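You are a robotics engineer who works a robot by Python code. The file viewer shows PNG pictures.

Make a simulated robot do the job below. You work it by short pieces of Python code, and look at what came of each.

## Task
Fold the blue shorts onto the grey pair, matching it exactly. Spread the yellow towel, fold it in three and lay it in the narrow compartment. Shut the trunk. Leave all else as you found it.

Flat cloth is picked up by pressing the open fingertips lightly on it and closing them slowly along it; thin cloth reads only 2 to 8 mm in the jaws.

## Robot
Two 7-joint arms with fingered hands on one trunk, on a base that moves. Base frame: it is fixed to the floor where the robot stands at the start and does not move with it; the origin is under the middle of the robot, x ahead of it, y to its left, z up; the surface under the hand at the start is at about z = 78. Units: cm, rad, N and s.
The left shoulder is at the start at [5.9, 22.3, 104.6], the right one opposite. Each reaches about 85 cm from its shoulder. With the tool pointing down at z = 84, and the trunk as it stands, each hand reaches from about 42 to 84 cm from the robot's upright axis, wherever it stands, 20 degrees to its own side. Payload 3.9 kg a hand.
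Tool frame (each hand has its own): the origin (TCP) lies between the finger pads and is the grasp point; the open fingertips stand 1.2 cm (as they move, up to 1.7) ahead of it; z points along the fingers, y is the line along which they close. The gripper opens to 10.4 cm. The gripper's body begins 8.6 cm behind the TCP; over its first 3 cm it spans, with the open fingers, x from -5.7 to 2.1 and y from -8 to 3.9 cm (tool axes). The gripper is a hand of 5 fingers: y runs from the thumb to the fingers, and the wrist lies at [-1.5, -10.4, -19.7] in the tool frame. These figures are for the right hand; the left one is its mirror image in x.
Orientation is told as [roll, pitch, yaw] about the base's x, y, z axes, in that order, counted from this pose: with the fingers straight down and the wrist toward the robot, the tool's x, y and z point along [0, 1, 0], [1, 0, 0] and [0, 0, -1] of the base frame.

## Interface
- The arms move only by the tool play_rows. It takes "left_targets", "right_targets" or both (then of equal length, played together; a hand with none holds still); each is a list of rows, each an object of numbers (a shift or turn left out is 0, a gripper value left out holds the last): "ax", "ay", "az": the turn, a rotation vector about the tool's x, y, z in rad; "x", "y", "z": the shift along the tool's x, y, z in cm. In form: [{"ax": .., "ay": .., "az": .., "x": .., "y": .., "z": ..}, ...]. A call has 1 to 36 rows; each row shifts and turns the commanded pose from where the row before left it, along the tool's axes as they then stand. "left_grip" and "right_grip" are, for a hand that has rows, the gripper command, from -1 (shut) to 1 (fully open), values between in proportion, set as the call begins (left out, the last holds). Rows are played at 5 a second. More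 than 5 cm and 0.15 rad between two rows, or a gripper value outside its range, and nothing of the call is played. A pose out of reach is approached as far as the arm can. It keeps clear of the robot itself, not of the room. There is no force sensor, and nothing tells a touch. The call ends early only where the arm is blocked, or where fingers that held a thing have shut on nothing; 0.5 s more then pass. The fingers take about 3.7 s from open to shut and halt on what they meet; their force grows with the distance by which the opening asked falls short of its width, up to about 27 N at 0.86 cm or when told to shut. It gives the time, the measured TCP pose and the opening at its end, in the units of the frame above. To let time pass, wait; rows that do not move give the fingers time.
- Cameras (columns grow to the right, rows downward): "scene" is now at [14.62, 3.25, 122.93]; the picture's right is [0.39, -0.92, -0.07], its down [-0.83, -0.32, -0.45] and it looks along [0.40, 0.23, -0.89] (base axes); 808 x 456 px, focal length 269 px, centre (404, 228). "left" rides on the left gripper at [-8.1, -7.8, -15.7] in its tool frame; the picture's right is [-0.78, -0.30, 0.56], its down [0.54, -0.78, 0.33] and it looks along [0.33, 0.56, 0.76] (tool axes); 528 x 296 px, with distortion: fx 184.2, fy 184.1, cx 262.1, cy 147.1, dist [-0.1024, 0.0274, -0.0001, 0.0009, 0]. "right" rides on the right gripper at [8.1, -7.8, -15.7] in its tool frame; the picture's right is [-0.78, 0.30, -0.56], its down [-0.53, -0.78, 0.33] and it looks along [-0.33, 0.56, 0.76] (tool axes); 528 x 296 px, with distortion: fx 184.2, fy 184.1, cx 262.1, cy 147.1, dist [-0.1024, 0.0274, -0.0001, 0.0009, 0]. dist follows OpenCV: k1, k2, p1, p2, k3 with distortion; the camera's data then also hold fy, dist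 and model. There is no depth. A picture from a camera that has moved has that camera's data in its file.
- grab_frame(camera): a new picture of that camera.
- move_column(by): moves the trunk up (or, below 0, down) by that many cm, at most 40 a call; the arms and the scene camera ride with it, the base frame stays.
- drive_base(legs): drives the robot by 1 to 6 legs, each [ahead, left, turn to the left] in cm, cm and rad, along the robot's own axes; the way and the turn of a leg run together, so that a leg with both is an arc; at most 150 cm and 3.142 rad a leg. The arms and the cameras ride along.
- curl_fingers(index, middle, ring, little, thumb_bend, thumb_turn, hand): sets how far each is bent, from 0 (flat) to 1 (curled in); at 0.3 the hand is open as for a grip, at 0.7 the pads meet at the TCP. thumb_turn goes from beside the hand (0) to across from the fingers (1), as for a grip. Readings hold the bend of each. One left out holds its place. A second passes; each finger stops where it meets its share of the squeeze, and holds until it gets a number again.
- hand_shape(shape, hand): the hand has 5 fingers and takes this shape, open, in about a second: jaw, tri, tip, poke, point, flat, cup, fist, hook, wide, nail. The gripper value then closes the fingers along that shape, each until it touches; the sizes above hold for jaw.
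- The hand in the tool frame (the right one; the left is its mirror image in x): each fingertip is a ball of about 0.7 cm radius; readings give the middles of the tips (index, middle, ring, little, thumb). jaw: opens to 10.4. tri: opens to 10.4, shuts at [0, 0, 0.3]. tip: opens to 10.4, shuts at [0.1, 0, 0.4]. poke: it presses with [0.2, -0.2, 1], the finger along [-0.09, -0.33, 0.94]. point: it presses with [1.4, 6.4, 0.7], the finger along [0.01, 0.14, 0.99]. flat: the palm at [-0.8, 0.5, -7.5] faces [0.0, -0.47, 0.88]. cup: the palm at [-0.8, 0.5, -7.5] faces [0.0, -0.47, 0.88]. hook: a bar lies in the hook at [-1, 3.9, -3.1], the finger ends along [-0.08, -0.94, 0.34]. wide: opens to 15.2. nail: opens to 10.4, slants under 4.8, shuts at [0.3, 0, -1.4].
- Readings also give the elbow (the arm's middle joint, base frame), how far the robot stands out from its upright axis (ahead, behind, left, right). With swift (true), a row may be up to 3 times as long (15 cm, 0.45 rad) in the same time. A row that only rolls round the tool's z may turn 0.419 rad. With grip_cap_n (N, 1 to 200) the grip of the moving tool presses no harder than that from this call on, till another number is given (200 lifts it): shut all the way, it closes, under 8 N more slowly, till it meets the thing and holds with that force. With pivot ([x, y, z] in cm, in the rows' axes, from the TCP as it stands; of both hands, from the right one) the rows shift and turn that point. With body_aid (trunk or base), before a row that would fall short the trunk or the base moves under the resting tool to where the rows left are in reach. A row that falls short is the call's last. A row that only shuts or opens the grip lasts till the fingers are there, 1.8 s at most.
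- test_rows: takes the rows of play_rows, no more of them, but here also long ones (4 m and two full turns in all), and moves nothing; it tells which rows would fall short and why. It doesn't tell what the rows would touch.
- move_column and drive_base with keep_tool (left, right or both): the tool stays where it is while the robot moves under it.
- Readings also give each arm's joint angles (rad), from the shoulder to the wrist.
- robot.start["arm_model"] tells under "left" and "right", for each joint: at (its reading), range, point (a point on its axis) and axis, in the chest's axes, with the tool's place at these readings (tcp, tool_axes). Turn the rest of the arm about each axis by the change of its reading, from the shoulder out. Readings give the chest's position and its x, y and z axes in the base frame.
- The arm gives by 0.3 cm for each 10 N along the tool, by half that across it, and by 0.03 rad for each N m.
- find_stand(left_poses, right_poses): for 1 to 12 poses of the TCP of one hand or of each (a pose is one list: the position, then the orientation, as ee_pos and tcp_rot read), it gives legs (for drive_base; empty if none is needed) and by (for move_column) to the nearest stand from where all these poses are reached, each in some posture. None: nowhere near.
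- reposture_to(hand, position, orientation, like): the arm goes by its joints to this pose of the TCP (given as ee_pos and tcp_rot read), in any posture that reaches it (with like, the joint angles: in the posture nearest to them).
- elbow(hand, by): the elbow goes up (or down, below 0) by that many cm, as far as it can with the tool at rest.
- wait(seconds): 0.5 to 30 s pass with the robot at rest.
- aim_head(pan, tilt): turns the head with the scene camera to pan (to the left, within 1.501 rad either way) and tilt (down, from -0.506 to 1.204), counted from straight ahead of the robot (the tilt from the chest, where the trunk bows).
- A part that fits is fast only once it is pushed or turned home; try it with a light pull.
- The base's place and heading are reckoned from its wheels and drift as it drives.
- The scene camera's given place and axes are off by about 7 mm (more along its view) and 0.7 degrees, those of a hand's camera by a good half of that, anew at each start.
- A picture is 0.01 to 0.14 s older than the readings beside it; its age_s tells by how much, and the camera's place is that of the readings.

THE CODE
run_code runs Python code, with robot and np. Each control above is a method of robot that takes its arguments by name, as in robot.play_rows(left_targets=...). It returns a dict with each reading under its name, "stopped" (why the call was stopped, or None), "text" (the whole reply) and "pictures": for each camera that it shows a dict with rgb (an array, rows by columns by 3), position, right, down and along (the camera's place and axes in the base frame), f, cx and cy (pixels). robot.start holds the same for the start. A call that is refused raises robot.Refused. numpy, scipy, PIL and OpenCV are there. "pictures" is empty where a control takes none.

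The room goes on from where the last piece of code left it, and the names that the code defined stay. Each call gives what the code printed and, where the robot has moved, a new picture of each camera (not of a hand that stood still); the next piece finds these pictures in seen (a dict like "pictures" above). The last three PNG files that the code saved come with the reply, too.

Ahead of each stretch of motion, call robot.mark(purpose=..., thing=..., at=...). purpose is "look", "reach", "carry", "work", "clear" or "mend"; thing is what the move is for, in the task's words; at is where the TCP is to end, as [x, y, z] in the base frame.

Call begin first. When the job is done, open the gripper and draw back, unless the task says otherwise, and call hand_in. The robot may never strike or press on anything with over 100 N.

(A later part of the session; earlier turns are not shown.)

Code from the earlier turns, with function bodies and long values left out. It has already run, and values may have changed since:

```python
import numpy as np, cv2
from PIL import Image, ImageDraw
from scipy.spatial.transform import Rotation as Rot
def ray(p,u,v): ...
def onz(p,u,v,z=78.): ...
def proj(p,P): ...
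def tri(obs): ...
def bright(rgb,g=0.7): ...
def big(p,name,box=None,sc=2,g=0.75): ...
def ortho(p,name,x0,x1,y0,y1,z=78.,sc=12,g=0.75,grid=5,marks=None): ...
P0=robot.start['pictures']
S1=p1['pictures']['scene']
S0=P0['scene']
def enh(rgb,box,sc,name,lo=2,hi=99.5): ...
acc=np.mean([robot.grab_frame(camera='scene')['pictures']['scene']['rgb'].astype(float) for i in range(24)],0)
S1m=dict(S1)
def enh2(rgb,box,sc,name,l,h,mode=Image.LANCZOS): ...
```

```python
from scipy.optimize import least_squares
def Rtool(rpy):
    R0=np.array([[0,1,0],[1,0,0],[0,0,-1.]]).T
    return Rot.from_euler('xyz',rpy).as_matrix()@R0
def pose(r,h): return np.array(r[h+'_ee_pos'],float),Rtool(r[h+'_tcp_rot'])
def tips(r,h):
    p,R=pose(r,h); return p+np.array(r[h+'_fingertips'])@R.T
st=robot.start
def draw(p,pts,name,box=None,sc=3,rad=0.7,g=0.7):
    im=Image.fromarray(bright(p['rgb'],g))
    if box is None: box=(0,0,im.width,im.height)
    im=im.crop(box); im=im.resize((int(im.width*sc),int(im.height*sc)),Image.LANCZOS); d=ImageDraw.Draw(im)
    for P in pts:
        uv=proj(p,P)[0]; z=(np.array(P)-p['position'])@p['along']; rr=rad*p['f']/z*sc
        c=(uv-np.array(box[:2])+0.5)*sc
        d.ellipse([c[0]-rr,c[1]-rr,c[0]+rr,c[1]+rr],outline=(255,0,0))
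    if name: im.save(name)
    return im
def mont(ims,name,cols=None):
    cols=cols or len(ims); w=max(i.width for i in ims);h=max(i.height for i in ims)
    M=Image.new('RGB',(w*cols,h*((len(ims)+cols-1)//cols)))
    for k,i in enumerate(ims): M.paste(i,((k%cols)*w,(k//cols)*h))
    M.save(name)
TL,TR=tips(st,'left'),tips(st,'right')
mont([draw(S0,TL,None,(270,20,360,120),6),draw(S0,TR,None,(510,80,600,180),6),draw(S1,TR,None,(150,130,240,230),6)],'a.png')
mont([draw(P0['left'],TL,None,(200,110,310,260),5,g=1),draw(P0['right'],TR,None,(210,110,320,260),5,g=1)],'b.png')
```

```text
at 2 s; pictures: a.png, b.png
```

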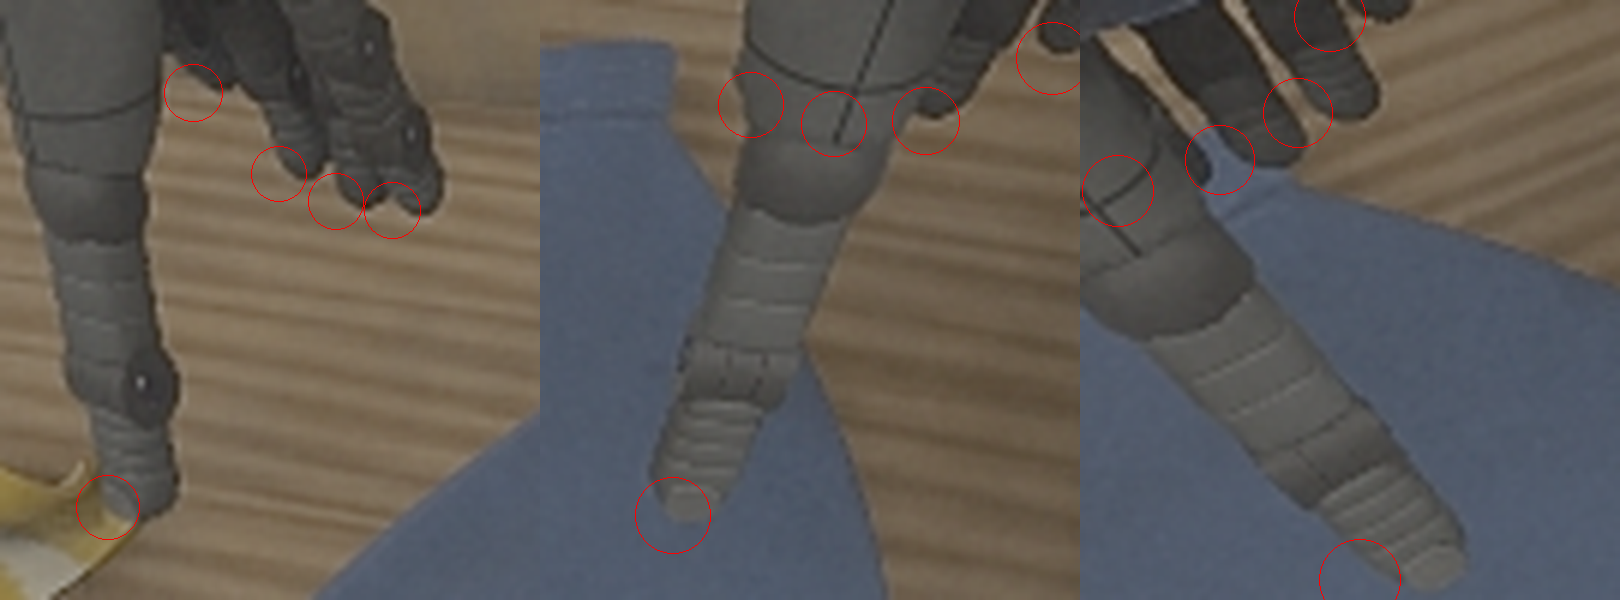

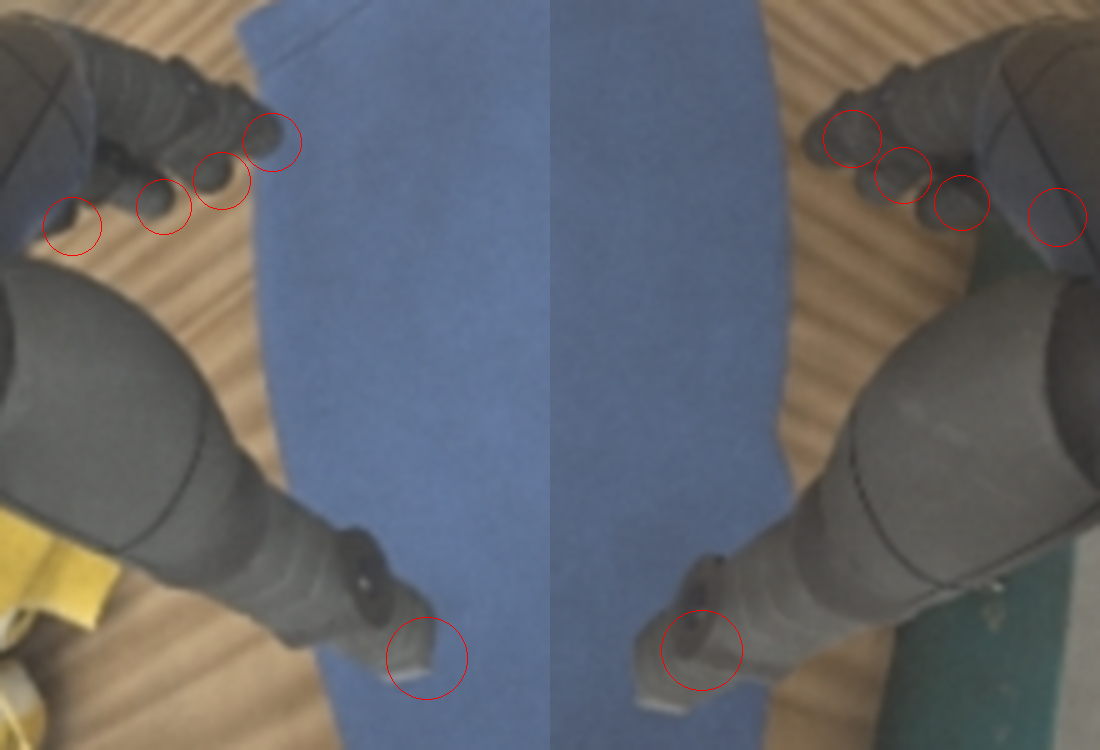

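```python
CAL={c:np.zeros(6) for c in('scene','left','right')}
def corr(p,cam,c=None):
    c=CAL[cam] if c is None else c
    R=np.stack([p['right'],p['down'],p['along']],1); U,_,Vt=np.linalg.svd(R); R=U@Vt
    q=dict(p); q['position']=np.array(p['position'])+R@c[:3]; R2=R@Rot.from_rotvec(c[3:]).as_matrix()
    q['right'],q['down'],q['along']=R2.T; return q
def zp(box,sc,x,y,off=0): return (box[0]+(x-off)/sc-0.5,box[1]+y/sc-0.5)
L0,R0=P0['left'],P0['right']
KN=[] # cam,pic,3d,uv,sigma
for i,xy in [(4,(146,485)),(0,(418,188)),(1,(362,182)),(2,(300,155))]: KN.append(('scene',S0,TL[i],zp((270,20),6,*xy),1.0))
for i,xy in [(4,(687,483)),(2,(940,92))]: KN.append(('scene',S0,TR[i],zp((510,80),6,*xy,540),1.0))
for i,xy in [(4,(1424,552)),(1,(1270,135)),(2,(1345,90))]: KN.append(('scene',S1,TR[i],zp((150,130),6,*xy,1080),1.0))
for i,xy in [(0,(256,130)),(1,(207,168)),(2,(148,192)),(4,(400,642))]: KN.append(('left',L0,TL[i],zp((200,110),5,*xy),1.3))
for i,xy in [(0,(831,141)),(1,(882,178)),(2,(944,206)),(4,(672,670))]: KN.append(('right',R0,TR[i],zp((210,110),5,*xy,550),1.3))
def patch(p,c,half,z=78,sc=8):
    a=np.array(ortho(p,None,c[0]-half,c[0]+half,c[1]-half,c[1]+half,z,sc,g=1,grid=0)).astype(np.float32)
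    return a
def feat(a,mode):
    if mode=='blue': return (a[...,2]-a[...,0])/(a.sum(2)+10)
    if mode=='yel': return (a[...,1]-a[...,2])/(a.sum(2)+10)
    g=a.mean(2); return cv2.GaussianBlur(g,(0,0),1.5)-cv2.GaussianBlur(g,(0,0),8)
def match(pa,pb,c,mode,h=2.5,s=4,z=78,sc=8):
    A=feat(patch(pa,c,h,z,sc),mode);B=feat(patch(pb,c,h+s,z,sc),mode)
    m=cv2.matchTemplate(B,A,cv2.TM_CCOEFF_NORMED);_,mx,_,loc=cv2.minMaxLoc(m)
    return np.array([c[0]+s-loc[1]/sc,c[1]+s-loc[0]/sc,z]),mx
pts={'crotch':((48.2,16.7),'blue','S1 L0 R0'),'T':((72,19.7),'g','S1 L0 R0'),'wl':((77,40.3),'blue','L0'),'wr':((81,0.8),'blue','L0 R0'),
 'hli':((29,18),'blue','S1 L0'),'hri':((30,11.2),'blue','S1 L0 R0'),'hro':((33.4,-17),'blue','S1'),'notchr':((50.8,-12.8),'blue','S1'),'tow':((47.3,60),'yel','L0')}
views={'S0':('scene',S0),'S1':('scene',S1),'L0':('left',L0),'R0':('right',R0)}
PT={}
for n,(c,mode,vs) in pts.items():
    PT[n]=[('scene',S0,proj(S0,[*c,78])[0])]
    for v in vs.split():
        cam,p=views[v]; q,mx=match(S0,p,c,mode); print(n,v,q[:2]-c,round(mx,2))
        if mx>0.6: PT[n].append((cam,p,proj(p,q)[0]))
def bundle(PT,KN,verbose=True):
    names=list(PT); cams=['scene','left','right']
    x0=np.r_[np.zeros(18),78.2,np.ravel([onz(PT[n][0][1],*PT[n][0][2])[:2] for n in names])]
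    sig=np.r_[[.5,.5,.8],[.012]*3,[.3,.3,.45],[.007]*3,[.3,.3,.45],[.007]*3]
    def f(x):
        c={k:x[6*i:6*i+6] for i,k in enumerate(cams)}; res=[x[:18]/sig,[(x[18]-78.2)/0.5]]
        for cam,p,X,uv,s in KN: res.append((proj(corr(p,cam,c[cam]),X)[0]-uv)/s)
        for i,n in enumerate(names):
            X=[*x[19+2*i:21+2*i],x[18]]
            for cam,p,uv in PT[n]: res.append((proj(corr(p,cam,c[cam]),X)[0]-uv)/0.6)
        return np.concatenate(res)
    s=least_squares(f,x0,loss='soft_l1'); x=s.x
    sd=np.sqrt(np.diag(np.linalg.inv(s.jac.T@s.jac)))
    for i,k in enumerate(cams): CAL[k]=x[6*i:6*i+6]; print(k,x[6*i:6*i+3],np.degrees(x[6*i+3:6*i+6]))
    print('z',x[18],sd[18],'rms',np.sqrt(np.mean(s.fun**2)))
    for i,n in enumerate(names): print(n,x[19+2*i:21+2*i],sd[19+2*i:21+2*i])
    return s
sol=bundle(PT,KN)
print(sol.fun[19:])
ortho(corr(S0,'scene'),'b.png',15,95,-30,90,sol.x[18],12)
```

```text
crotch S1 [-1.12 -1.12] 0.99
crotch L0 [-0.75  0.38] 1.0
crotch R0 [-2.    0.38] 0.99
T S1 [-1.5  -1.12] 0.94
T L0 [-1.12  0.  ] 0.89
T R0 [-2.75  0.25] 0.89
wl L0 [-1.38 -0.5 ] 0.99
wr L0 [-1.62 -0.13] 0.99
wr R0 [-3.38  0.5 ] 0.99
hli S1 [-0.75 -1.12] 0.89
hli L0 [-0.75  0.62] 1.0
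hri S1 [-1. -1.] 0.99
hri L0 [-0.75  0.62] 0.93
hri R0 [-1.88  0.5 ] 0.99
hro S1 [-0.75 -0.88] 1.0
notchr S1 [-0.88 -0.88] 1.0
tow L0 [-0.62  0.25] 0.95
scene [-0.46  0.24 -0.56] [-0.73 -0.21  0.19]
left [ 0.39  0.09 -0.38] [-0.43  0.02 -0.29]
right [ 0.48 -0.03  0.22] [0.35 0.11 0.41]
z 78.30139654870284 0.23935136246006733 rms 0.5589638898048538
crotch [46.78 16.77] [0.19 0.1 ]
T [69.99 19.63] [0.34 0.14]
wl [74.64 39.71] [0.47 0.3 ]
wr [78.48  0.91] [0.42 0.16]
hli [27.81 18.15] [0.12 0.11]
hri [28.78 11.43] [0.11 0.09]
hro [ 32.12 -16.7 ] [0.14 0.14]
notchr [ 49.28 -12.48] [0.23 0.13]
tow [45.77 59.66] [0.25 0.36]
[-1.04  0.27 -0.33  0.01 -0.46 -0.45  0.41 -0.49  0.74  0.29  0.44 -0.02
 -0.74 -0.37 -0.05  0.69 -0.04  0.42  0.23  0.45  0.12  0.34  0.41  0.56
 -0.05 -0.94  0.02  0.65  0.24  0.59 -0.11  0.46  0.44 -0.7   0.18 -0.23
 -0.33 -0.22  0.57  0.17 -0.16 -0.02  0.05 -0.14  0.17  0.22 -0.28 -0.03
  0.02  0.    0.45  0.69 -1.12 -0.03  0.38  0.94 -0.31  0.23  0.19 -0.57
  0.21 -0.36  0.69  1.82 -0.18 -0.81 -0.49 -0.34 -0.45 -1.16  0.45  0.45
 -0.11 -0.15 -0.71 -0.12  0.85 -0.51 -0.24  0.09  0.13 -0.27  0.05  0.47
 -0.36 -0.23]
at 2 s; pictures: b.png
```

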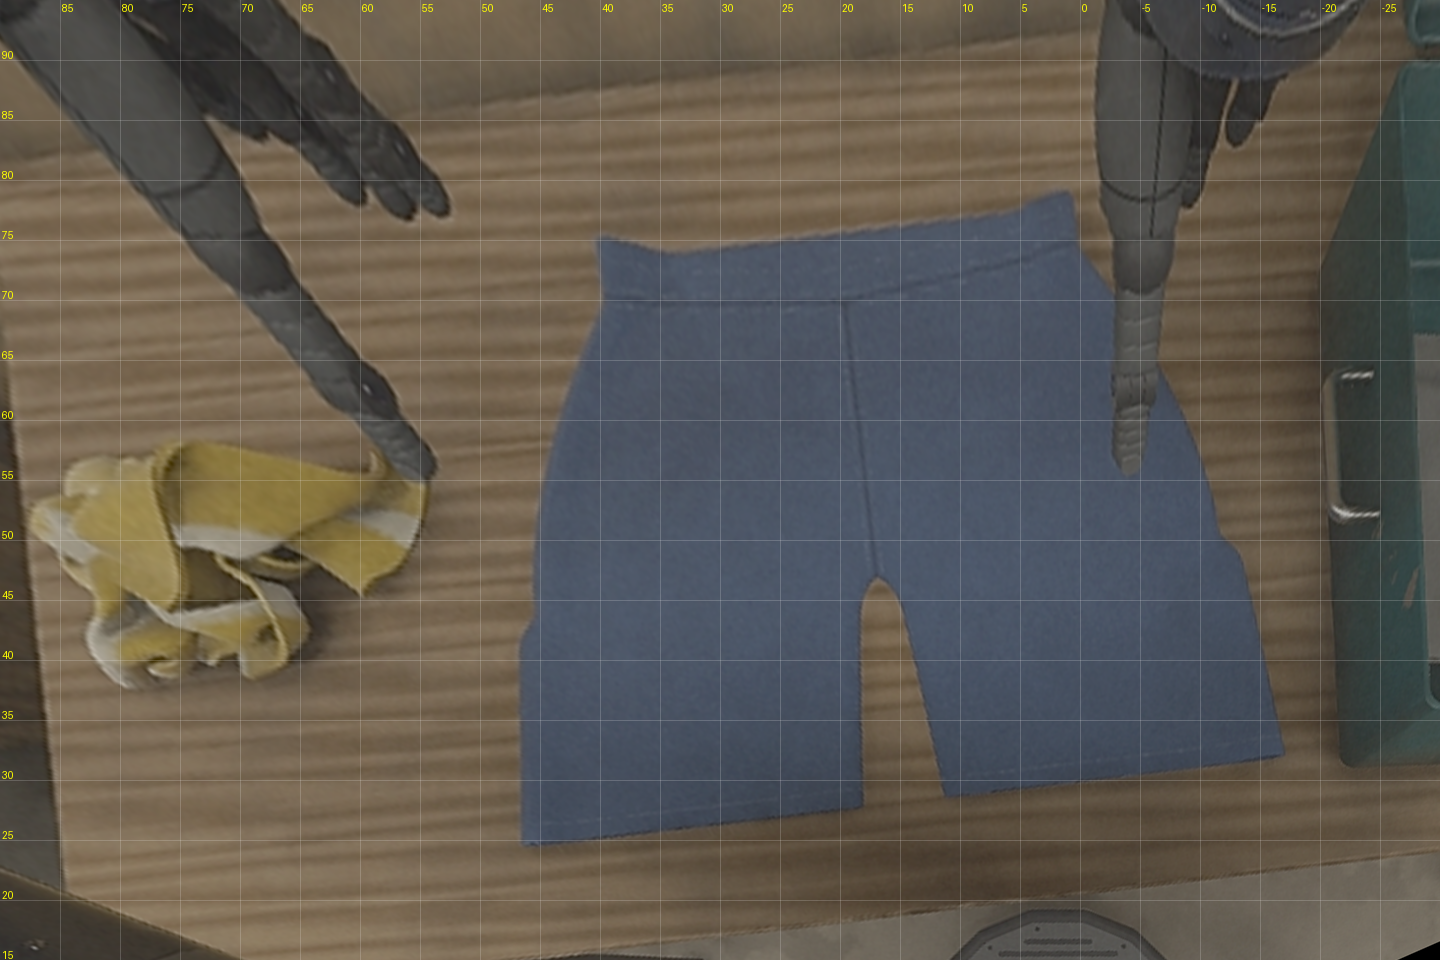

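```python
C0,C1=corr(S0,'scene'),corr(S1m,'scene')
ortho(C1,'a.png',25,80,-70,-15,79.3,20)
ortho(C0,'b.png',25,80,-55,-15,79.3,20)
def t2(a,b): 
    X,e=tri([(C0,*a),(C1,*b)]); return X,e
print('rim front-left',t2((676,304),(393,220)))
print('rim rear-left',t2((665,83),(268.5,94)))
print('bottom front-left',t2((624,318),(390,250)))
print('waist corner',t2((771,173.5),(372.5,114.5)))
for n,uv in dict(div_top_rear=(401.5,57),div_bot_rear=(399,88),rear_right_floor=(458,64.5),hinge2=(435,39.5)).items():
    print(n,onz(C1,*uv,78.5),onz(C1,*uv,88))
```

```text
rim front-left (array([ 31.15, -21.55,  88.77]), [array([ 0.4, -1. ]), array([0.4, 0.7])])
rim rear-left (array([ 72.51, -20.27,  88.29]), [array([ 0.1, -0.2]), array([0.1, 0.2])])
bottom front-left (array([ 30.47, -21.09,  80.29]), [array([ 0.2, -0.5]), array([0.2, 0.3])])
waist corner (array([ 65.09, -42.11,  80.36]), [array([-0.7,  1.2]), array([-0.4, -0.8])])
div_top_rear [ 87.75 -70.91  78.5 ] [ 72.34 -57.05  88.  ]
div_bot_rear [ 73.42 -58.18  78.5 ] [ 61.   -46.98  88.  ]
rear_right_floor [ 74.67 -85.73  78.5 ] [ 61.99 -68.78  88.  ]
hinge2 [ 92.29 -91.15  78.5 ] [ 75.93 -73.07  88.  ]
at 2 s; pictures: a.png, b.png
```

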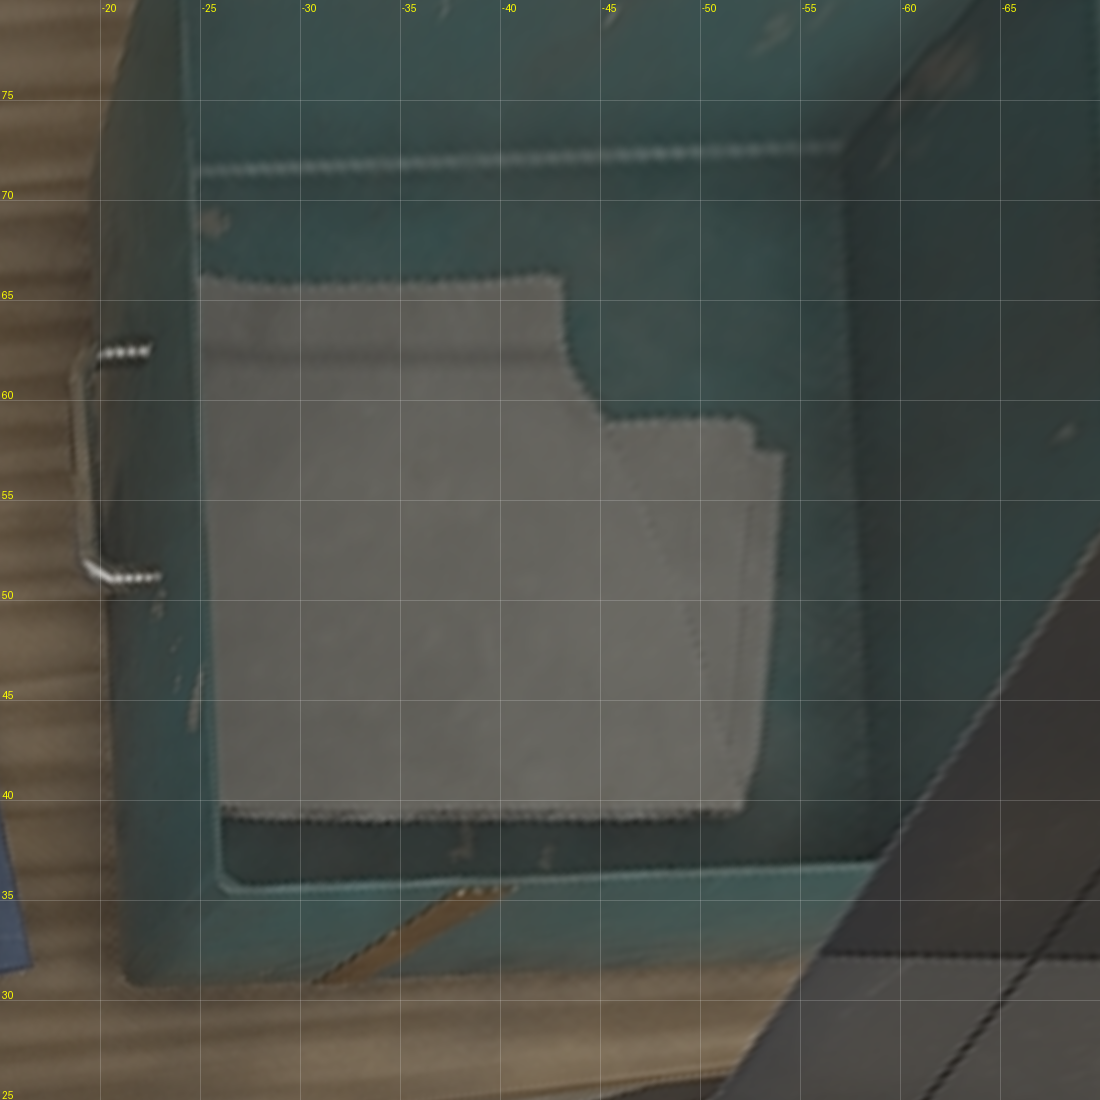

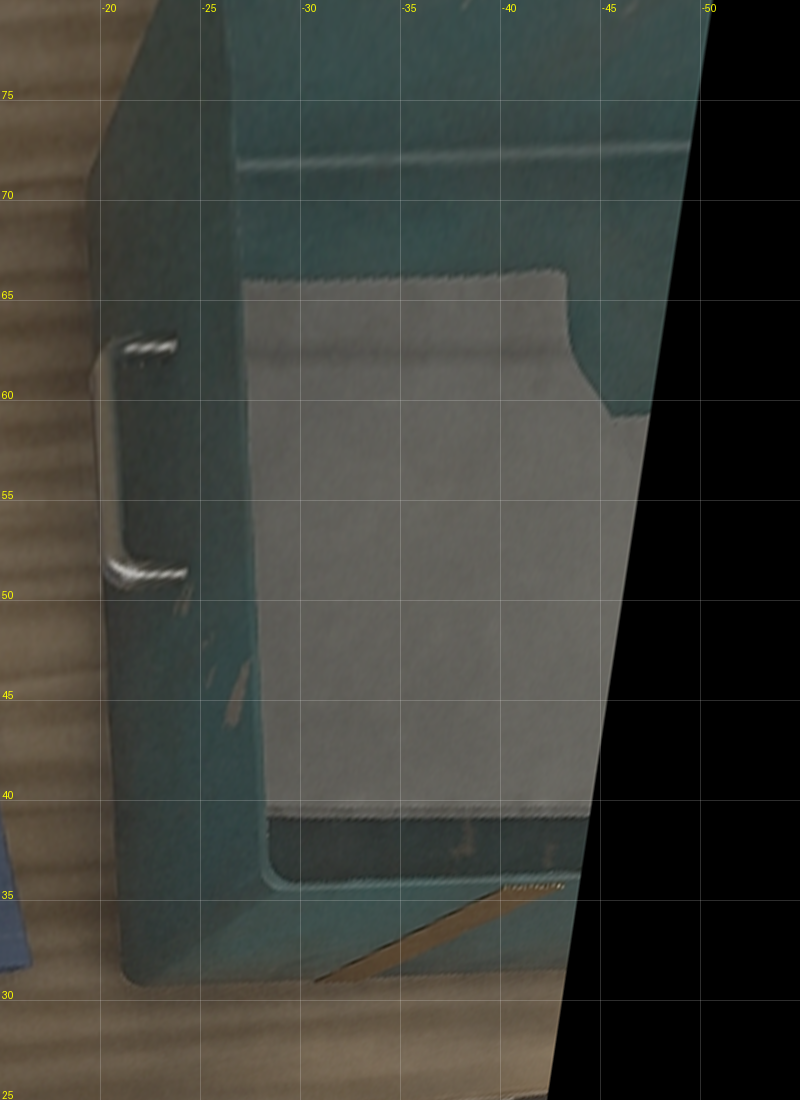

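```python
AM=st['arm_model']
CH0=(np.array(st['chest position']),np.array(st['chest axes']).T)
def rod(a,t):
    K=np.array([[0,-a[2],a[1]],[a[2],0,-a[0]],[-a[1],a[0],0]]); return np.eye(3)+np.sin(t)*K+(1-np.cos(t))*K@K
MD={h:dict(at=np.array(AM[h]['at']),pt=np.array(AM[h]['point']),ax=np.array([np.array(a)/np.linalg.norm(a) for a in AM[h]['axis']]),tcp=np.array(AM[h]['tcp']),R=np.array(AM[h]['tool_axes']).T,rg=np.array(AM[h]['range'])) for h in('left','right')}
def fk(h,q):
    m=MD[h];R=np.eye(3);t=np.zeros(3);P=[];A=[]
    for i in range(7):
        P.append(R@m['pt'][i]+t);A.append(R@m['ax'][i])
        Ri=rod(m['ax'][i],q[i]-m['at'][i]); t=t+R@(m['pt'][i]-Ri@m['pt'][i]); R=R@Ri
    return R@m['tcp']+t,R@m['R'],np.array(P),np.array(A)
def ik(h,p,R,q0,n=40,qref=None):
    m=MD[h];q=np.array(q0,float)
    for it in range(n):
        tp,tR,P,A=fk(h,q); e=np.r_[p-tp,25*Rot.from_matrix(R@tR.T).as_rotvec()]
        if np.linalg.norm(e)<0.03 and it>2: break
        J=np.vstack([np.cross(A,tp-P).T,25*A.T]); 
        if np.linalg.norm(e)>10: e*=10/np.linalg.norm(e)
        free=np.ones(7,bool)
        for k in range(2):
            Jf=J*free; dq=Jf.T@np.linalg.solve(Jf@Jf.T+2*np.eye(6),e)
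            bad=((q+dq<m['rg'][:,0]+.04)|(q+dq>m['rg'][:,1]-.04))&free
            if not bad.any(): break
            free&=~bad
        q=np.clip(q+dq,m['rg'][:,0]+.04,m['rg'][:,1]-.04)
    tp,tR,P,A=fk(h,q)
    return q,np.linalg.norm(np.r_[p-tp,25*Rot.from_matrix(R@tR.T).as_rotvec()])
def Rz(a): return rod([0,0,1.],a)
def Rh(yaw,tilt=0,lean=0):
    # yaw deg; tilt about tool y (closing axis), lean about tool x
    return Rz(np.radians(yaw))@Rtool([0,0,0])@rod([0,1.,0],np.radians(tilt))@rod([1.,0,0],np.radians(lean))
print(Rh(-90,20)[:,2],Rh(0,0,20)[:,2])
for h in MD:
    m=MD[h]; print(h,np.linalg.norm(m['pt'][3]-m['pt'][1]),np.linalg.norm(m['pt'][5]-m['pt'][3]))
    q=m['at'].copy(); 
    for a in(0.04,0.3,0.6,1.0,2.0,2.5):
        q[3]=a;_,_,P,_=fk(h,q);print(a,np.linalg.norm(P[5]-P[1]))
SO=np.array([28.35,14.8,0]);SA=np.radians(6.7)
def sh(u,v,z): return SO+Rz(SA)@np.array([u,v,z])
def rpy(R): return Rot.from_matrix(R@Rtool([0,0,0]).T).as_euler('xyz')
def PL(p,R): return [*map(float,p),*map(float,rpy(R))]
for tl in(0,20,35):
  for ry in (-83,-45,97):
    Lp=[PL(sh(47.5,v,z),Rh(-83,tl)) for v,z in[(18,79),(0,95),(-18,80)]]
    Rp=[PL(sh(2,v,z),Rh(ry)) for v,z in[(30,79),(0,104),(-30,80)]]
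    r=robot.find_stand(left_poses=Lp,right_poses=Rp); print(tl,ry,r['text'] if r else r)
```

```text
[ 0.34  0.   -0.94] [-0.34  0.   -0.94]
left 32.824548740234036 30.300529698340256
0.04 63.06532509888041
0.3 62.88970903570232
0.6 61.37149473277515
1.0 57.21752256707693
2.0 37.46627828308729
2.5 23.784250759150527
right 32.81712967338856 30.306563645520747
0.04 63.06384342500381
0.3 62.88851879863587
0.6 61.370642526864245
1.0 57.217107816589134
2.0 37.46667187106989
2.5 23.784574442292982
0 -83 legs: None
by: None
0 -45 legs: None
by: None
0 97 legs: None
by: None
20 -83 legs: None
by: None
20 -45 legs: None
by: None
20 97 legs: None
by: None
35 -83 legs: None
by: None
35 -45 legs: None
by: None
35 97 legs: [[7.5, 22.5, 0.0], [0.0, 0.0, -0.262]]
by: 0.0
at 2 s; pictures: scene
```

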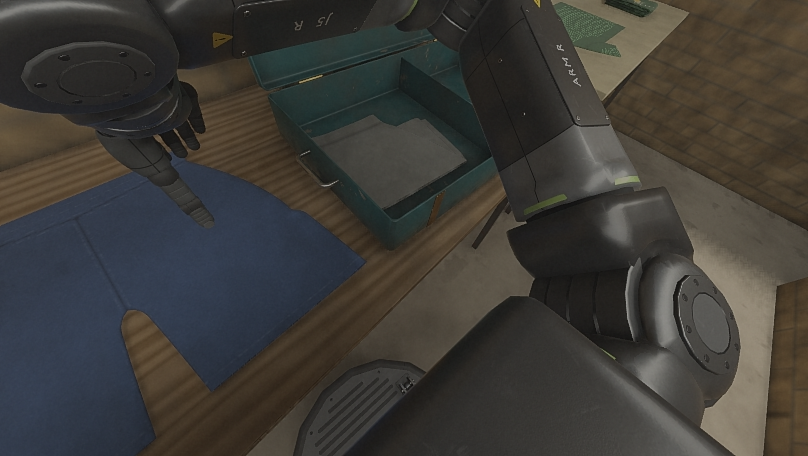

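```python
def segd(p1,q1,p2,q2):
    # broadcast segment distance by sampling
    t=np.linspace(0,1,7)[:,None]
    A=p1[...,None,:]+(q1-p1)[...,None,:]*t
    d=(q2-p2)[...,None,:]; s=np.clip(((A-p2[...,None,:])*d).sum(-1)/((d*d).sum(-1)+1e-9),0,1)
    return np.linalg.norm(A-p2[...,None,:]-d*s[...,None],axis=-1).min(-1)
def armset(h,p,R):
    # chest frame; returns elbows(n,3), S, W, margin
    sg=1 if h=='left' else -1
    S=MD[h]['pt'][1]; W=p+R@np.array([1.5*sg,-10.4,-19.7]); fa=R@np.array([0,.602,.799])
    d=np.linalg.norm(W-S)
    if d>61.5 or d<25: return None
    a=(32.82**2-30.3**2+d*d)/(2*d); rr=np.sqrt(32.82**2-a*a); n=(W-S)/d
    e1=np.cross(n,[0,0,1.]);e1/=np.linalg.norm(e1);e2=np.cross(n,e1)
    ph=np.linspace(0,2*np.pi,24,endpoint=False)
    E=S+a*n+rr*(np.cos(ph)[:,None]*e1+np.sin(ph)[:,None]*e2)
    ok=((E-S)[:,1]*sg/32.82>-0.3)&(((W-E)/30.3)@fa>np.cos(1.85))
    E=E[ok]
    if len(E)==0: return None
    cam=p+R@np.array([-8.1*sg,-7.8,-15.7]); palm=p+R@np.array([1.5*sg,-2,-9])
    caps=[(np.broadcast_to(S+0*E,E.shape),E,6.),(E,W+0*E,5.),(W+0*E,palm+0*E,5.),(palm+0*E,p+0*E,4.),(W+0*E,cam+0*E,3.)]
    m=np.full(len(E),99.)
    body=[(np.array([1.,-7,-30]),np.array([1.,-7,2]),11.),(np.array([1.,7,-30]),np.array([1.,7,2]),11.),(np.array([1.,0,18]),np.array([1.,0,24]),11.)]
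    for k,(a_,b_,r_) in enumerate(caps):
        if k==0: a_=a_+(b_-a_)*0.6
        for c_,d_,r2 in body: m=np.minimum(m,segd(a_,b_,c_+0*E,d_+0*E)-r_-r2)
    zE=(E@CH0[1].T+CH0[0])[:,2]; m=np.minimum(m,zE-90)
    return caps,m,d,E
def tochest(p,R,b):
    Rb=Rz(b[2]); pc=Rb@(CH0[0]+np.array([0,0,b[3] if len(b)>3 else 0]))+np.array([b[0],b[1],0]); Rc=Rb@CH0[1]
    return Rc.T@(p-pc),Rc.T@R
def both(Lp,Rp,b):
    A=armset('left',*tochest(*Lp,b))
    if A is None: return -99
    B=armset('right',*tochest(*Rp,b))
    if B is None: return -99
    M=np.minimum(A[1][:,None],B[1][None,:]); n,m=M.shape
    for a1,b1,r1 in A[0]:
        for a2,b2,r2 in B[0]:
            f=lambda x:np.broadcast_to(x[:,None,:],(n,m,3)); g=lambda x:np.broadcast_to(x[None,:,:],(n,m,3))
            M=np.minimum(M,segd(f(a1),f(b1),g(a2),g(b2))-r1-r2)
    return M.max()
import time,itertools
t0=time.time()
res=[]
for bu in(-29,):
 for bv in range(-10,71,10):
  for th in range(0,-91,-15):
    b=[*sh(bu,bv,0)[:2],SA+np.radians(th)]
    out=[]
    for (vl,zl),(vr,zr) in [((18,79),(30,79)),((0,95),(0,104)),((-18,80),(-30,80))]:
        best=(-99,None)
        for tl in(25,):
            for ry,rt in((-83,0),(97,0)):
                m=both((sh(47.5,vl,zl),Rh(-83,tl)),(sh(2,vr,zr),Rh(ry,rt)),b)
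                out.append(round(m,1))
    if max(out)>0: print(bu,bv,th,out[0::2],out[1::2])
print(time.time()-t0)
```

```text
-29 -10 -15 [-99, -99, np.float64(11.7)] [-99, np.float64(3.5), np.float64(12.2)]
-29 -10 -30 [-99, -99, np.float64(9.1)] [-99, np.float64(4.1), np.float64(14.8)]
-29 -10 -45 [-99, -99, np.float64(6.2)] [-99, -99, np.float64(11.8)]
-29 -10 -60 [-99, -99, -99] [-99, -99, np.float64(8.4)]
-29 0 -15 [-99, -99, -99] [-99, np.float64(4.3), -99]
-29 0 -30 [-99, -99, np.float64(12.1)] [-99, np.float64(4.4), np.float64(14.2)]
-29 0 -45 [-99, -99, np.float64(9.2)] [-99, np.float64(5.0), np.float64(13.0)]
-29 0 -60 [-99, -99, np.float64(6.9)] [-99, -99, np.float64(9.3)]
-29 10 -30 [-99, np.float64(-0.5), -99] [-99, np.float64(9.1), -99]
-29 10 -45 [-99, -99, np.float64(12.4)] [-99, np.float64(8.8), np.float64(13.4)]
-29 10 -60 [-99, -99, np.float64(9.4)] [-99, -99, np.float64(8.8)]
-29 20 -15 [-99, -99, -99] [np.float64(6.0), -99, -99]
-29 20 -30 [-99, np.float64(5.7), -99] [np.float64(4.3), np.float64(13.5), -99]
-29 20 -45 [-99, np.float64(3.5), -99] [-99, np.float64(10.8), -99]
-29 20 -60 [-99, -99, np.float64(10.3)] [-99, np.float64(6.8), -99]
-29 30 -30 [-99, -99, -99] [np.float64(8.3), -99, -99]
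-29 30 -45 [-99, np.float64(8.6), -99] [np.float64(6.5), np.float64(12.0), -99]
-29 30 -60 [-99, np.float64(5.5), -99] [-99, np.float64(7.5), -99]
-29 40 -30 [-99, -99, -99] [np.float64(12.8), -99, -99]
-29 40 -45 [-99, -99, -99] [np.float64(9.7), -99, -99]
-29 40 -60 [-99, np.float64(7.7), -99] [-99, -99, -99]
-29 50 -45 [np.float64(6.1), -99, -99] [np.float64(11.8), -99, -99]
-29 50 -60 [-99, -99, -99] [np.float64(8.4), -99, -99]
-29 60 -60 [np.float64(6.9), -99, -99] [np.float64(9.3), -99, -99]
0.4116342067718506
at 2 s; pictures: none, as the robot has not moved
```

```python
from scipy.spatial.transform import Slerp
from scipy.interpolate import PchipInterpolator
def mkrows(cur,path):
    p,R=cur;rows=[]
    for p2,R2 in path:
        d=R.T@(np.array(p2)-p);a=Rot.from_matrix(R.T@R2).as_rotvec()
        rows.append(dict(x=float(d[0]),y=float(d[1]),z=float(d[2]),ax=float(a[0]),ay=float(a[1]),az=float(a[2])));p,R=np.array(p2,float),R2
    return rows
CMD={h:pose(st,h) for h in('left','right')}
for x in(78,82,86,90,95):
    r=robot.test_rows(left_targets=mkrows(CMD['left'],[([x,22,80],Rh(0))])); print(x,r['text'])
print(r.keys())
```

```text
78 every row is in reach
left fingertips at the last pose, as now bent (base frame): [[83.7, 21.3, 79.9], [83.8, 23.0, 79.8], [83.9, 24.7, 80.2], [83.6, 26.2, 82.1], [72.0, 21.9, 80.0]]
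82 left hand would fall short: row 1 (row 1: the arm is stretched; short by 2.8 cm and 0.0 rad; the last pose is in reach with the trunk moved by -5.0 cm; with body_aid the robot looks for a place from which the rows are in reach)
left fingertips at the last pose, as now bent (base frame): [[87.7, 21.3, 79.9], [87.8, 23.0, 79.8], [87.9, 24.7, 80.2], [87.6, 26.2, 82.1], [76.0, 21.9, 80.0]]
86 left hand would fall short: row 1 (row 1: the arm is stretched; short by 7.2 cm and 0.0 rad; the last pose is in reach with the trunk moved by -15.0 cm; with body_aid the robot looks for a place from which the rows are in reach)
left fingertips at the last pose, as now bent (base frame): [[91.7, 21.3, 79.9], [91.8, 23.0, 79.8], [91.9, 24.7, 80.2], [91.6, 26.2, 82.1], [80.0, 21.9, 80.0]]
90 left hand would fall short: row 1 (row 1: the arm is stretched; short by 11.5 cm and 0.0 rad; no clear posture reaches the last pose from here; it does with the base 10.0 cm ahead and 0.0 to the left and the trunk moved by -15.0; with body_aid the robot looks for a place from which the rows are in reach)
left fingertips at the last pose, as now bent (base frame): [[95.7, 21.3, 79.9], [95.8, 23.0, 79.8], [95.9, 24.7, 80.2], [95.6, 26.2, 82.1], [84.0, 21.9, 80.0]]
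95 left hand would fall short: row 1 (row 1: the arm is stretched; short by 16.9 cm and 0.0 rad; no clear posture reaches the last pose from here; it does with the base 20.0 cm ahead and 0.0 to the left; with body_aid the robot looks for a place from which the rows are in reach)
left fingertips at the last pose, as now bent (base frame): [[100.7, 21.3, 79.9], [100.8, 23.0, 79.8], [100.9, 24.7, 80.2], [100.6, 26.2, 82.1], [89.0, 21.9, 80.0]]
dict_keys(['stopped', 'text', 'left hand would fall short', 'left fingertips at the last pose, as now bent (base frame)', 'pictures'])
at 2 s; pictures: scene
```

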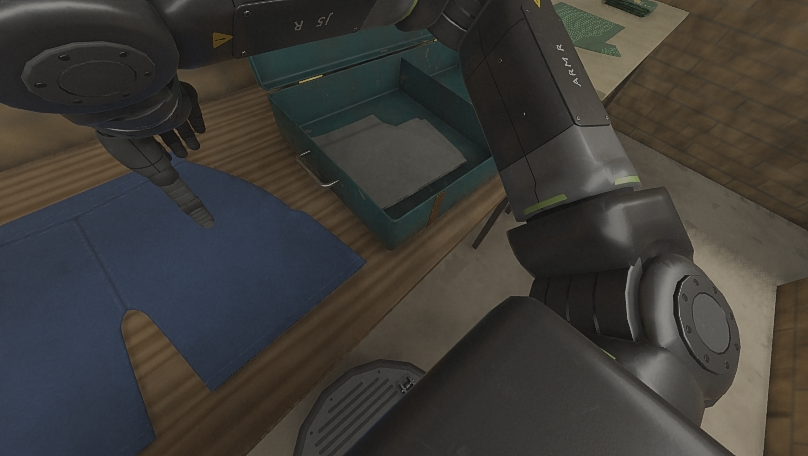

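```python
def stand(bu,bv,th): return [*sh(bu,bv,0)[:2],SA+np.radians(th)]
for bu in(-28,):
 for th in(-30,-40,-50,-60,-70):
  for ly in(-90,-105):
   for ry,rt in((-90,0),(-70,0),(-50,0),(-70,-20)):
    lt=30
    s=[bv for bv in range(-15,80,3) if both((sh(48,18,79),Rh(ly+6.7,lt)),(sh(1.5,30,79),Rh(ry+6.7,rt)),stand(bu,bv,th))>3]
    m=[bv for bv in range(-15,80,3) if both((sh(48,0,95),Rh(-90+6.7,lt)),(sh(1.5,0,105),Rh(-90+6.7,rt)),stand(bu,bv,th))>3]
    e=[bv for bv in range(-15,80,3) if both((sh(48,-18,80),Rh(-180-ly+6.7,lt)),(sh(1.5,-30,80),Rh(-180-ry+6.7,rt)),stand(bu,bv,th))>3]
    f=lambda a:(a[0],a[-1]) if a else None
    print(th,ly,ry,rt,f(s),f(m),f(e))
```

```text
-30 -90 -90 0 (42, 45) (21, 27) (-15, 9)
-30 -90 -70 0 (42, 45) (21, 27) (-15, 9)
-30 -90 -50 0 (45, 45) (21, 27) (-15, 9)
-30 -90 -70 -20 None (27, 27) (-15, 9)
-30 -105 -90 0 (42, 42) (21, 27) (-15, 9)
-30 -105 -70 0 (42, 42) (21, 27) (-15, 9)
-30 -105 -50 0 None (21, 27) (-15, 9)
-30 -105 -70 -20 None (27, 27) (-15, 9)
-40 -90 -90 0 (48, 51) (21, 33) (-12, 15)
-40 -90 -70 0 (45, 51) (21, 33) (-9, 15)
-40 -90 -50 0 (45, 51) (21, 33) (-9, 15)
-40 -90 -70 -20 None (27, 33) (-6, 15)
-40 -105 -90 0 (48, 48) (21, 33) (-12, 15)
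-40 -105 -70 0 (45, 48) (21, 33) (-9, 15)
-40 -105 -50 0 (45, 48) (21, 33) (-9, 15)
-40 -105 -70 -20 None (27, 33) (-6, 15)
-50 -90 -90 0 (54, 57) (24, 39) (-6, 21)
-50 -90 -70 0 (51, 57) (24, 39) (-3, 21)
-50 -90 -50 0 (48, 57) (24, 39) (0, 21)
-50 -90 -70 -20 (57, 57) (33, 39) (3, 21)
-50 -105 -90 0 (54, 54) (24, 39) (-6, 21)
-50 -105 -70 0 (51, 54) (24, 39) (-3, 21)
-50 -105 -50 0 (48, 54) (24, 39) (0, 21)
-50 -105 -70 -20 None (33, 39) (3, 21)
-60 -90 -90 0 (60, 63) (27, 45) (0, 27)
-60 -90 -70 0 (54, 63) (27, 45) (3, 27)
-60 -90 -50 0 (51, 63) (27, 45) (9, 27)
-60 -90 -70 -20 None None None
-60 -105 -90 0 (60, 60) (27, 45) (0, 27)
-60 -105 -70 0 (54, 60) (27, 45) (3, 27)
-60 -105 -50 0 (51, 60) (27, 45) (9, 27)
-60 -105 -70 -20 None None None
-70 -90 -90 0 (66, 66) (36, 48) (9, 30)
-70 -90 -70 0 (60, 66) (36, 48) None
-70 -90 -50 0 (54, 66) (36, 48) None
-70 -90 -70 -20 None None None
-70 -105 -90 0 (66, 66) (36, 48) (9, 30)
-70 -105 -70 0 (60, 66) (36, 48) None
-70 -105 -50 0 (54, 66) (36, 48) None
-70 -105 -70 -20 None None None
at 2 s; pictures: none, as the robot has not moved
```

```python
robot.mark(purpose='look',thing='floor beside the table',at=[42.4,30.9,99.8])
r=robot.aim_head(pan=1.45,tilt=0.85)
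def G(c='scene'):
    p=robot.grab_frame(camera=c)['pictures'][c]; return p
S2=G();C2=corr(S2,'scene')
big(S2,'a.png',None,2,0.6)
ortho(C2,'b.png',-80,100,-40,170,0,5,g=0.6,grid=10)
print(proj(C0,[[18,79,75],[18,79,0]]),onz(C0,277,288,0))
```

```text
[[124.35 202.52]
 [280.67 284.89]] [16.06 79.82 -0.  ]
at 4 s; pictures: scene, a.png, b.png
```

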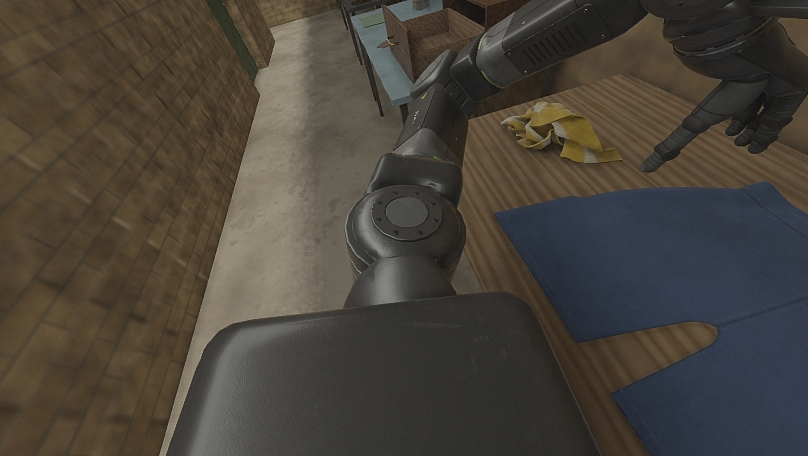

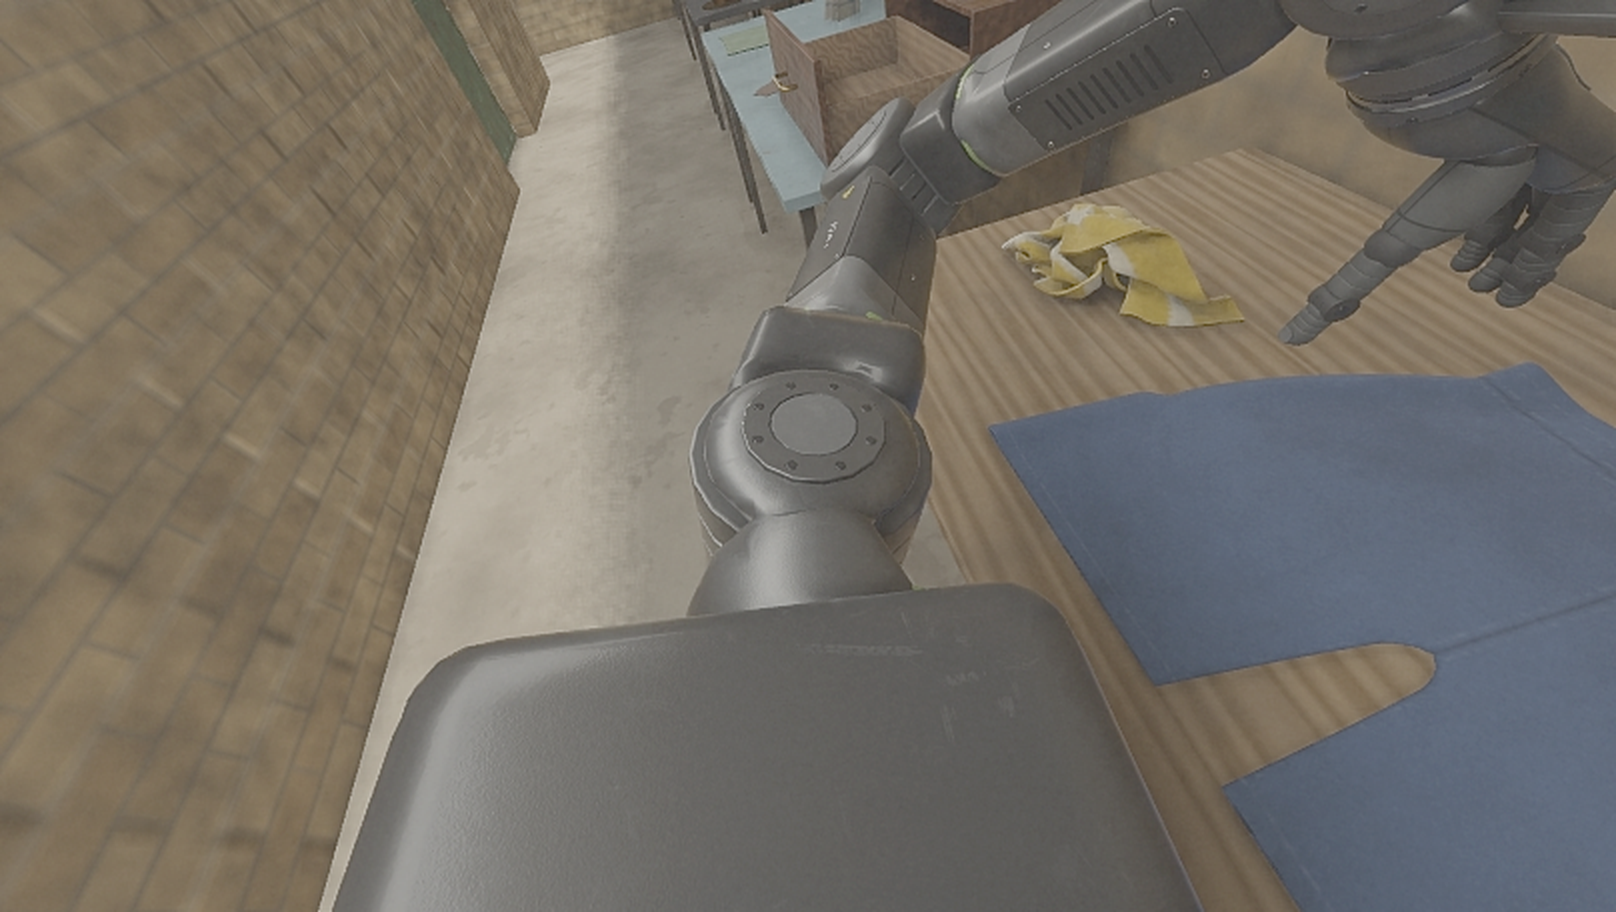

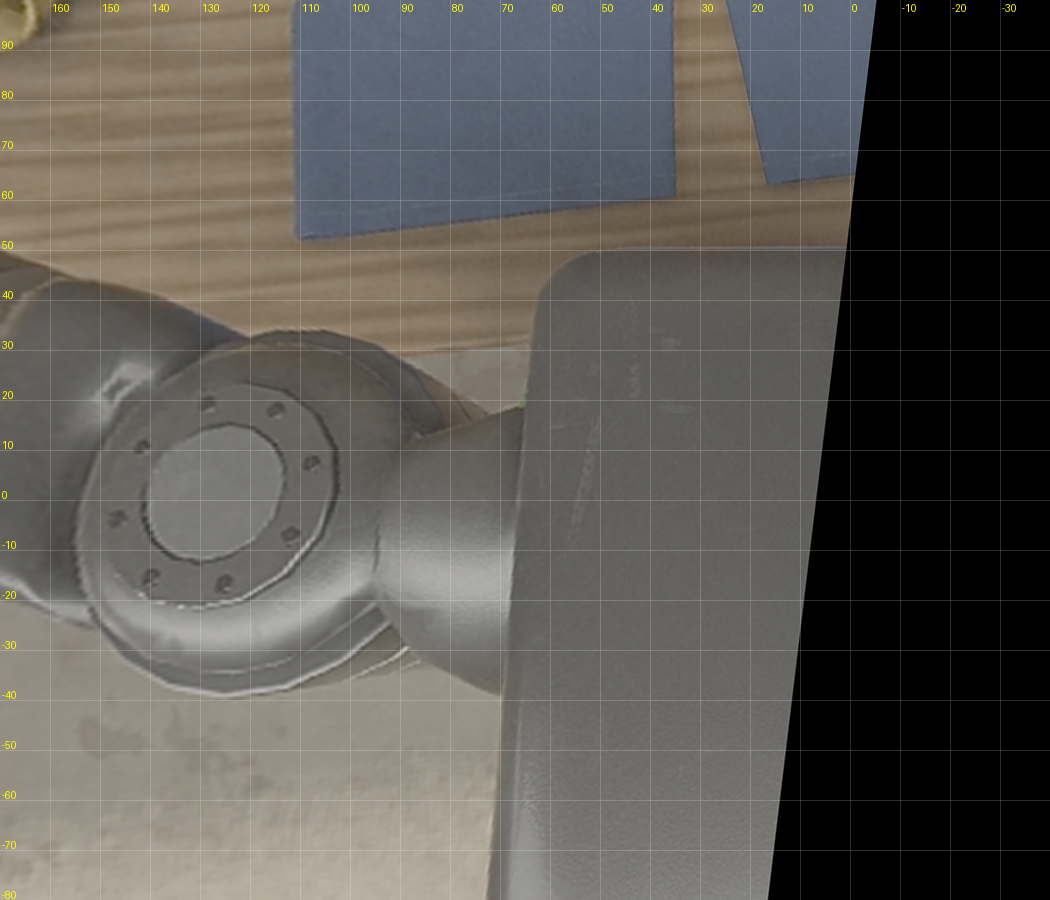

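```python
views['S2']=('scene',S2)
C0=corr(S0,'scene')
for n,c,mode in [('crotch',(46.8,16.8),'blue'),('wl',(74.6,39.7),'blue'),('hli',(27.8,18.15),'blue'),('hri',(28.8,11.4),'blue'),('tow',(45.8,59.7),'yel'),('hlo',(24.8,46.3),'blue'),('notchl',(42.5,46),'blue')]:
    q,mx=match(C0,C2,c,mode,z=78.3); print(n,q[:2]-c,mx)
    PT['x'+n]=[('scene',S0,proj(C0,[*c,78.3])[0]),('scene',S2,proj(C2,q)[0])]
sol=bundle(PT,KN)
C0,C1,C2=[corr(s,'scene') for s in(S0,S1m,S2)]
mont([ortho(C0,None,-10,50,-50,50,20,7),ortho(C1,None,-10,50,-50,50,20,7)],'a.png')
print([onz(C2,*uv,0) for uv in[(259,95),(200,310),(165,450)]])
ortho(C2,'b.png',30,70,45,95,78.3,20)
```

```text
crotch [ 0.12 -0.12] 0.9892845153808594
wl [0.5 0. ] 0.9935863614082336
hli [ 0.12 -0.12] 0.9950224757194519
hri [ 0.12 -0.12] 0.9932697415351868
tow [0.12 0.  ] 0.9723376035690308
hlo [ 0.   -0.12] 0.9970926642417908
notchl [0.12 0.  ] 0.9988453984260559
scene [-0.33  0.28 -0.51] [-0.66 -0.36  0.17]
left [ 0.41  0.04 -0.44] [-0.52 -0.04 -0.31]
right [0.49 0.   0.21] [0.43 0.08 0.36]
z 78.35144519020709 0.2385601618979877 rms 0.5305022322918543
crotch [46.76 16.77] [0.19 0.1 ]
T [69.97 19.68] [0.34 0.14]
wl [74.63 39.78] [0.46 0.31]
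wr [78.43  0.99] [0.42 0.15]
hli [27.8  18.11] [0.12 0.1 ]
hri [28.77 11.4 ] [0.11 0.09]
hro [ 32.14 -16.64] [0.14 0.12]
notchr [ 49.25 -12.42] [0.23 0.12]
tow [45.73 59.72] [0.25 0.36]
xcrotch [46.79 16.79] [0.21 0.12]
xwl [74.77 39.75] [0.41 0.25]
xhli [27.86 18.11] [0.13 0.11]
xhri [28.86 11.37] [0.13 0.09]
xtow [45.8  59.76] [0.25 0.35]
xhlo [24.77 46.26] [0.14 0.26]
xnotchl [42.5  46.03] [0.22 0.26]
[array([-161.25,  386.41,   -0.  ]), array([-123.98,   85.52,   -0.  ]), array([-114.55,   22.47,   -0.  ])]
at 4 s; pictures: a.png, b.png
```

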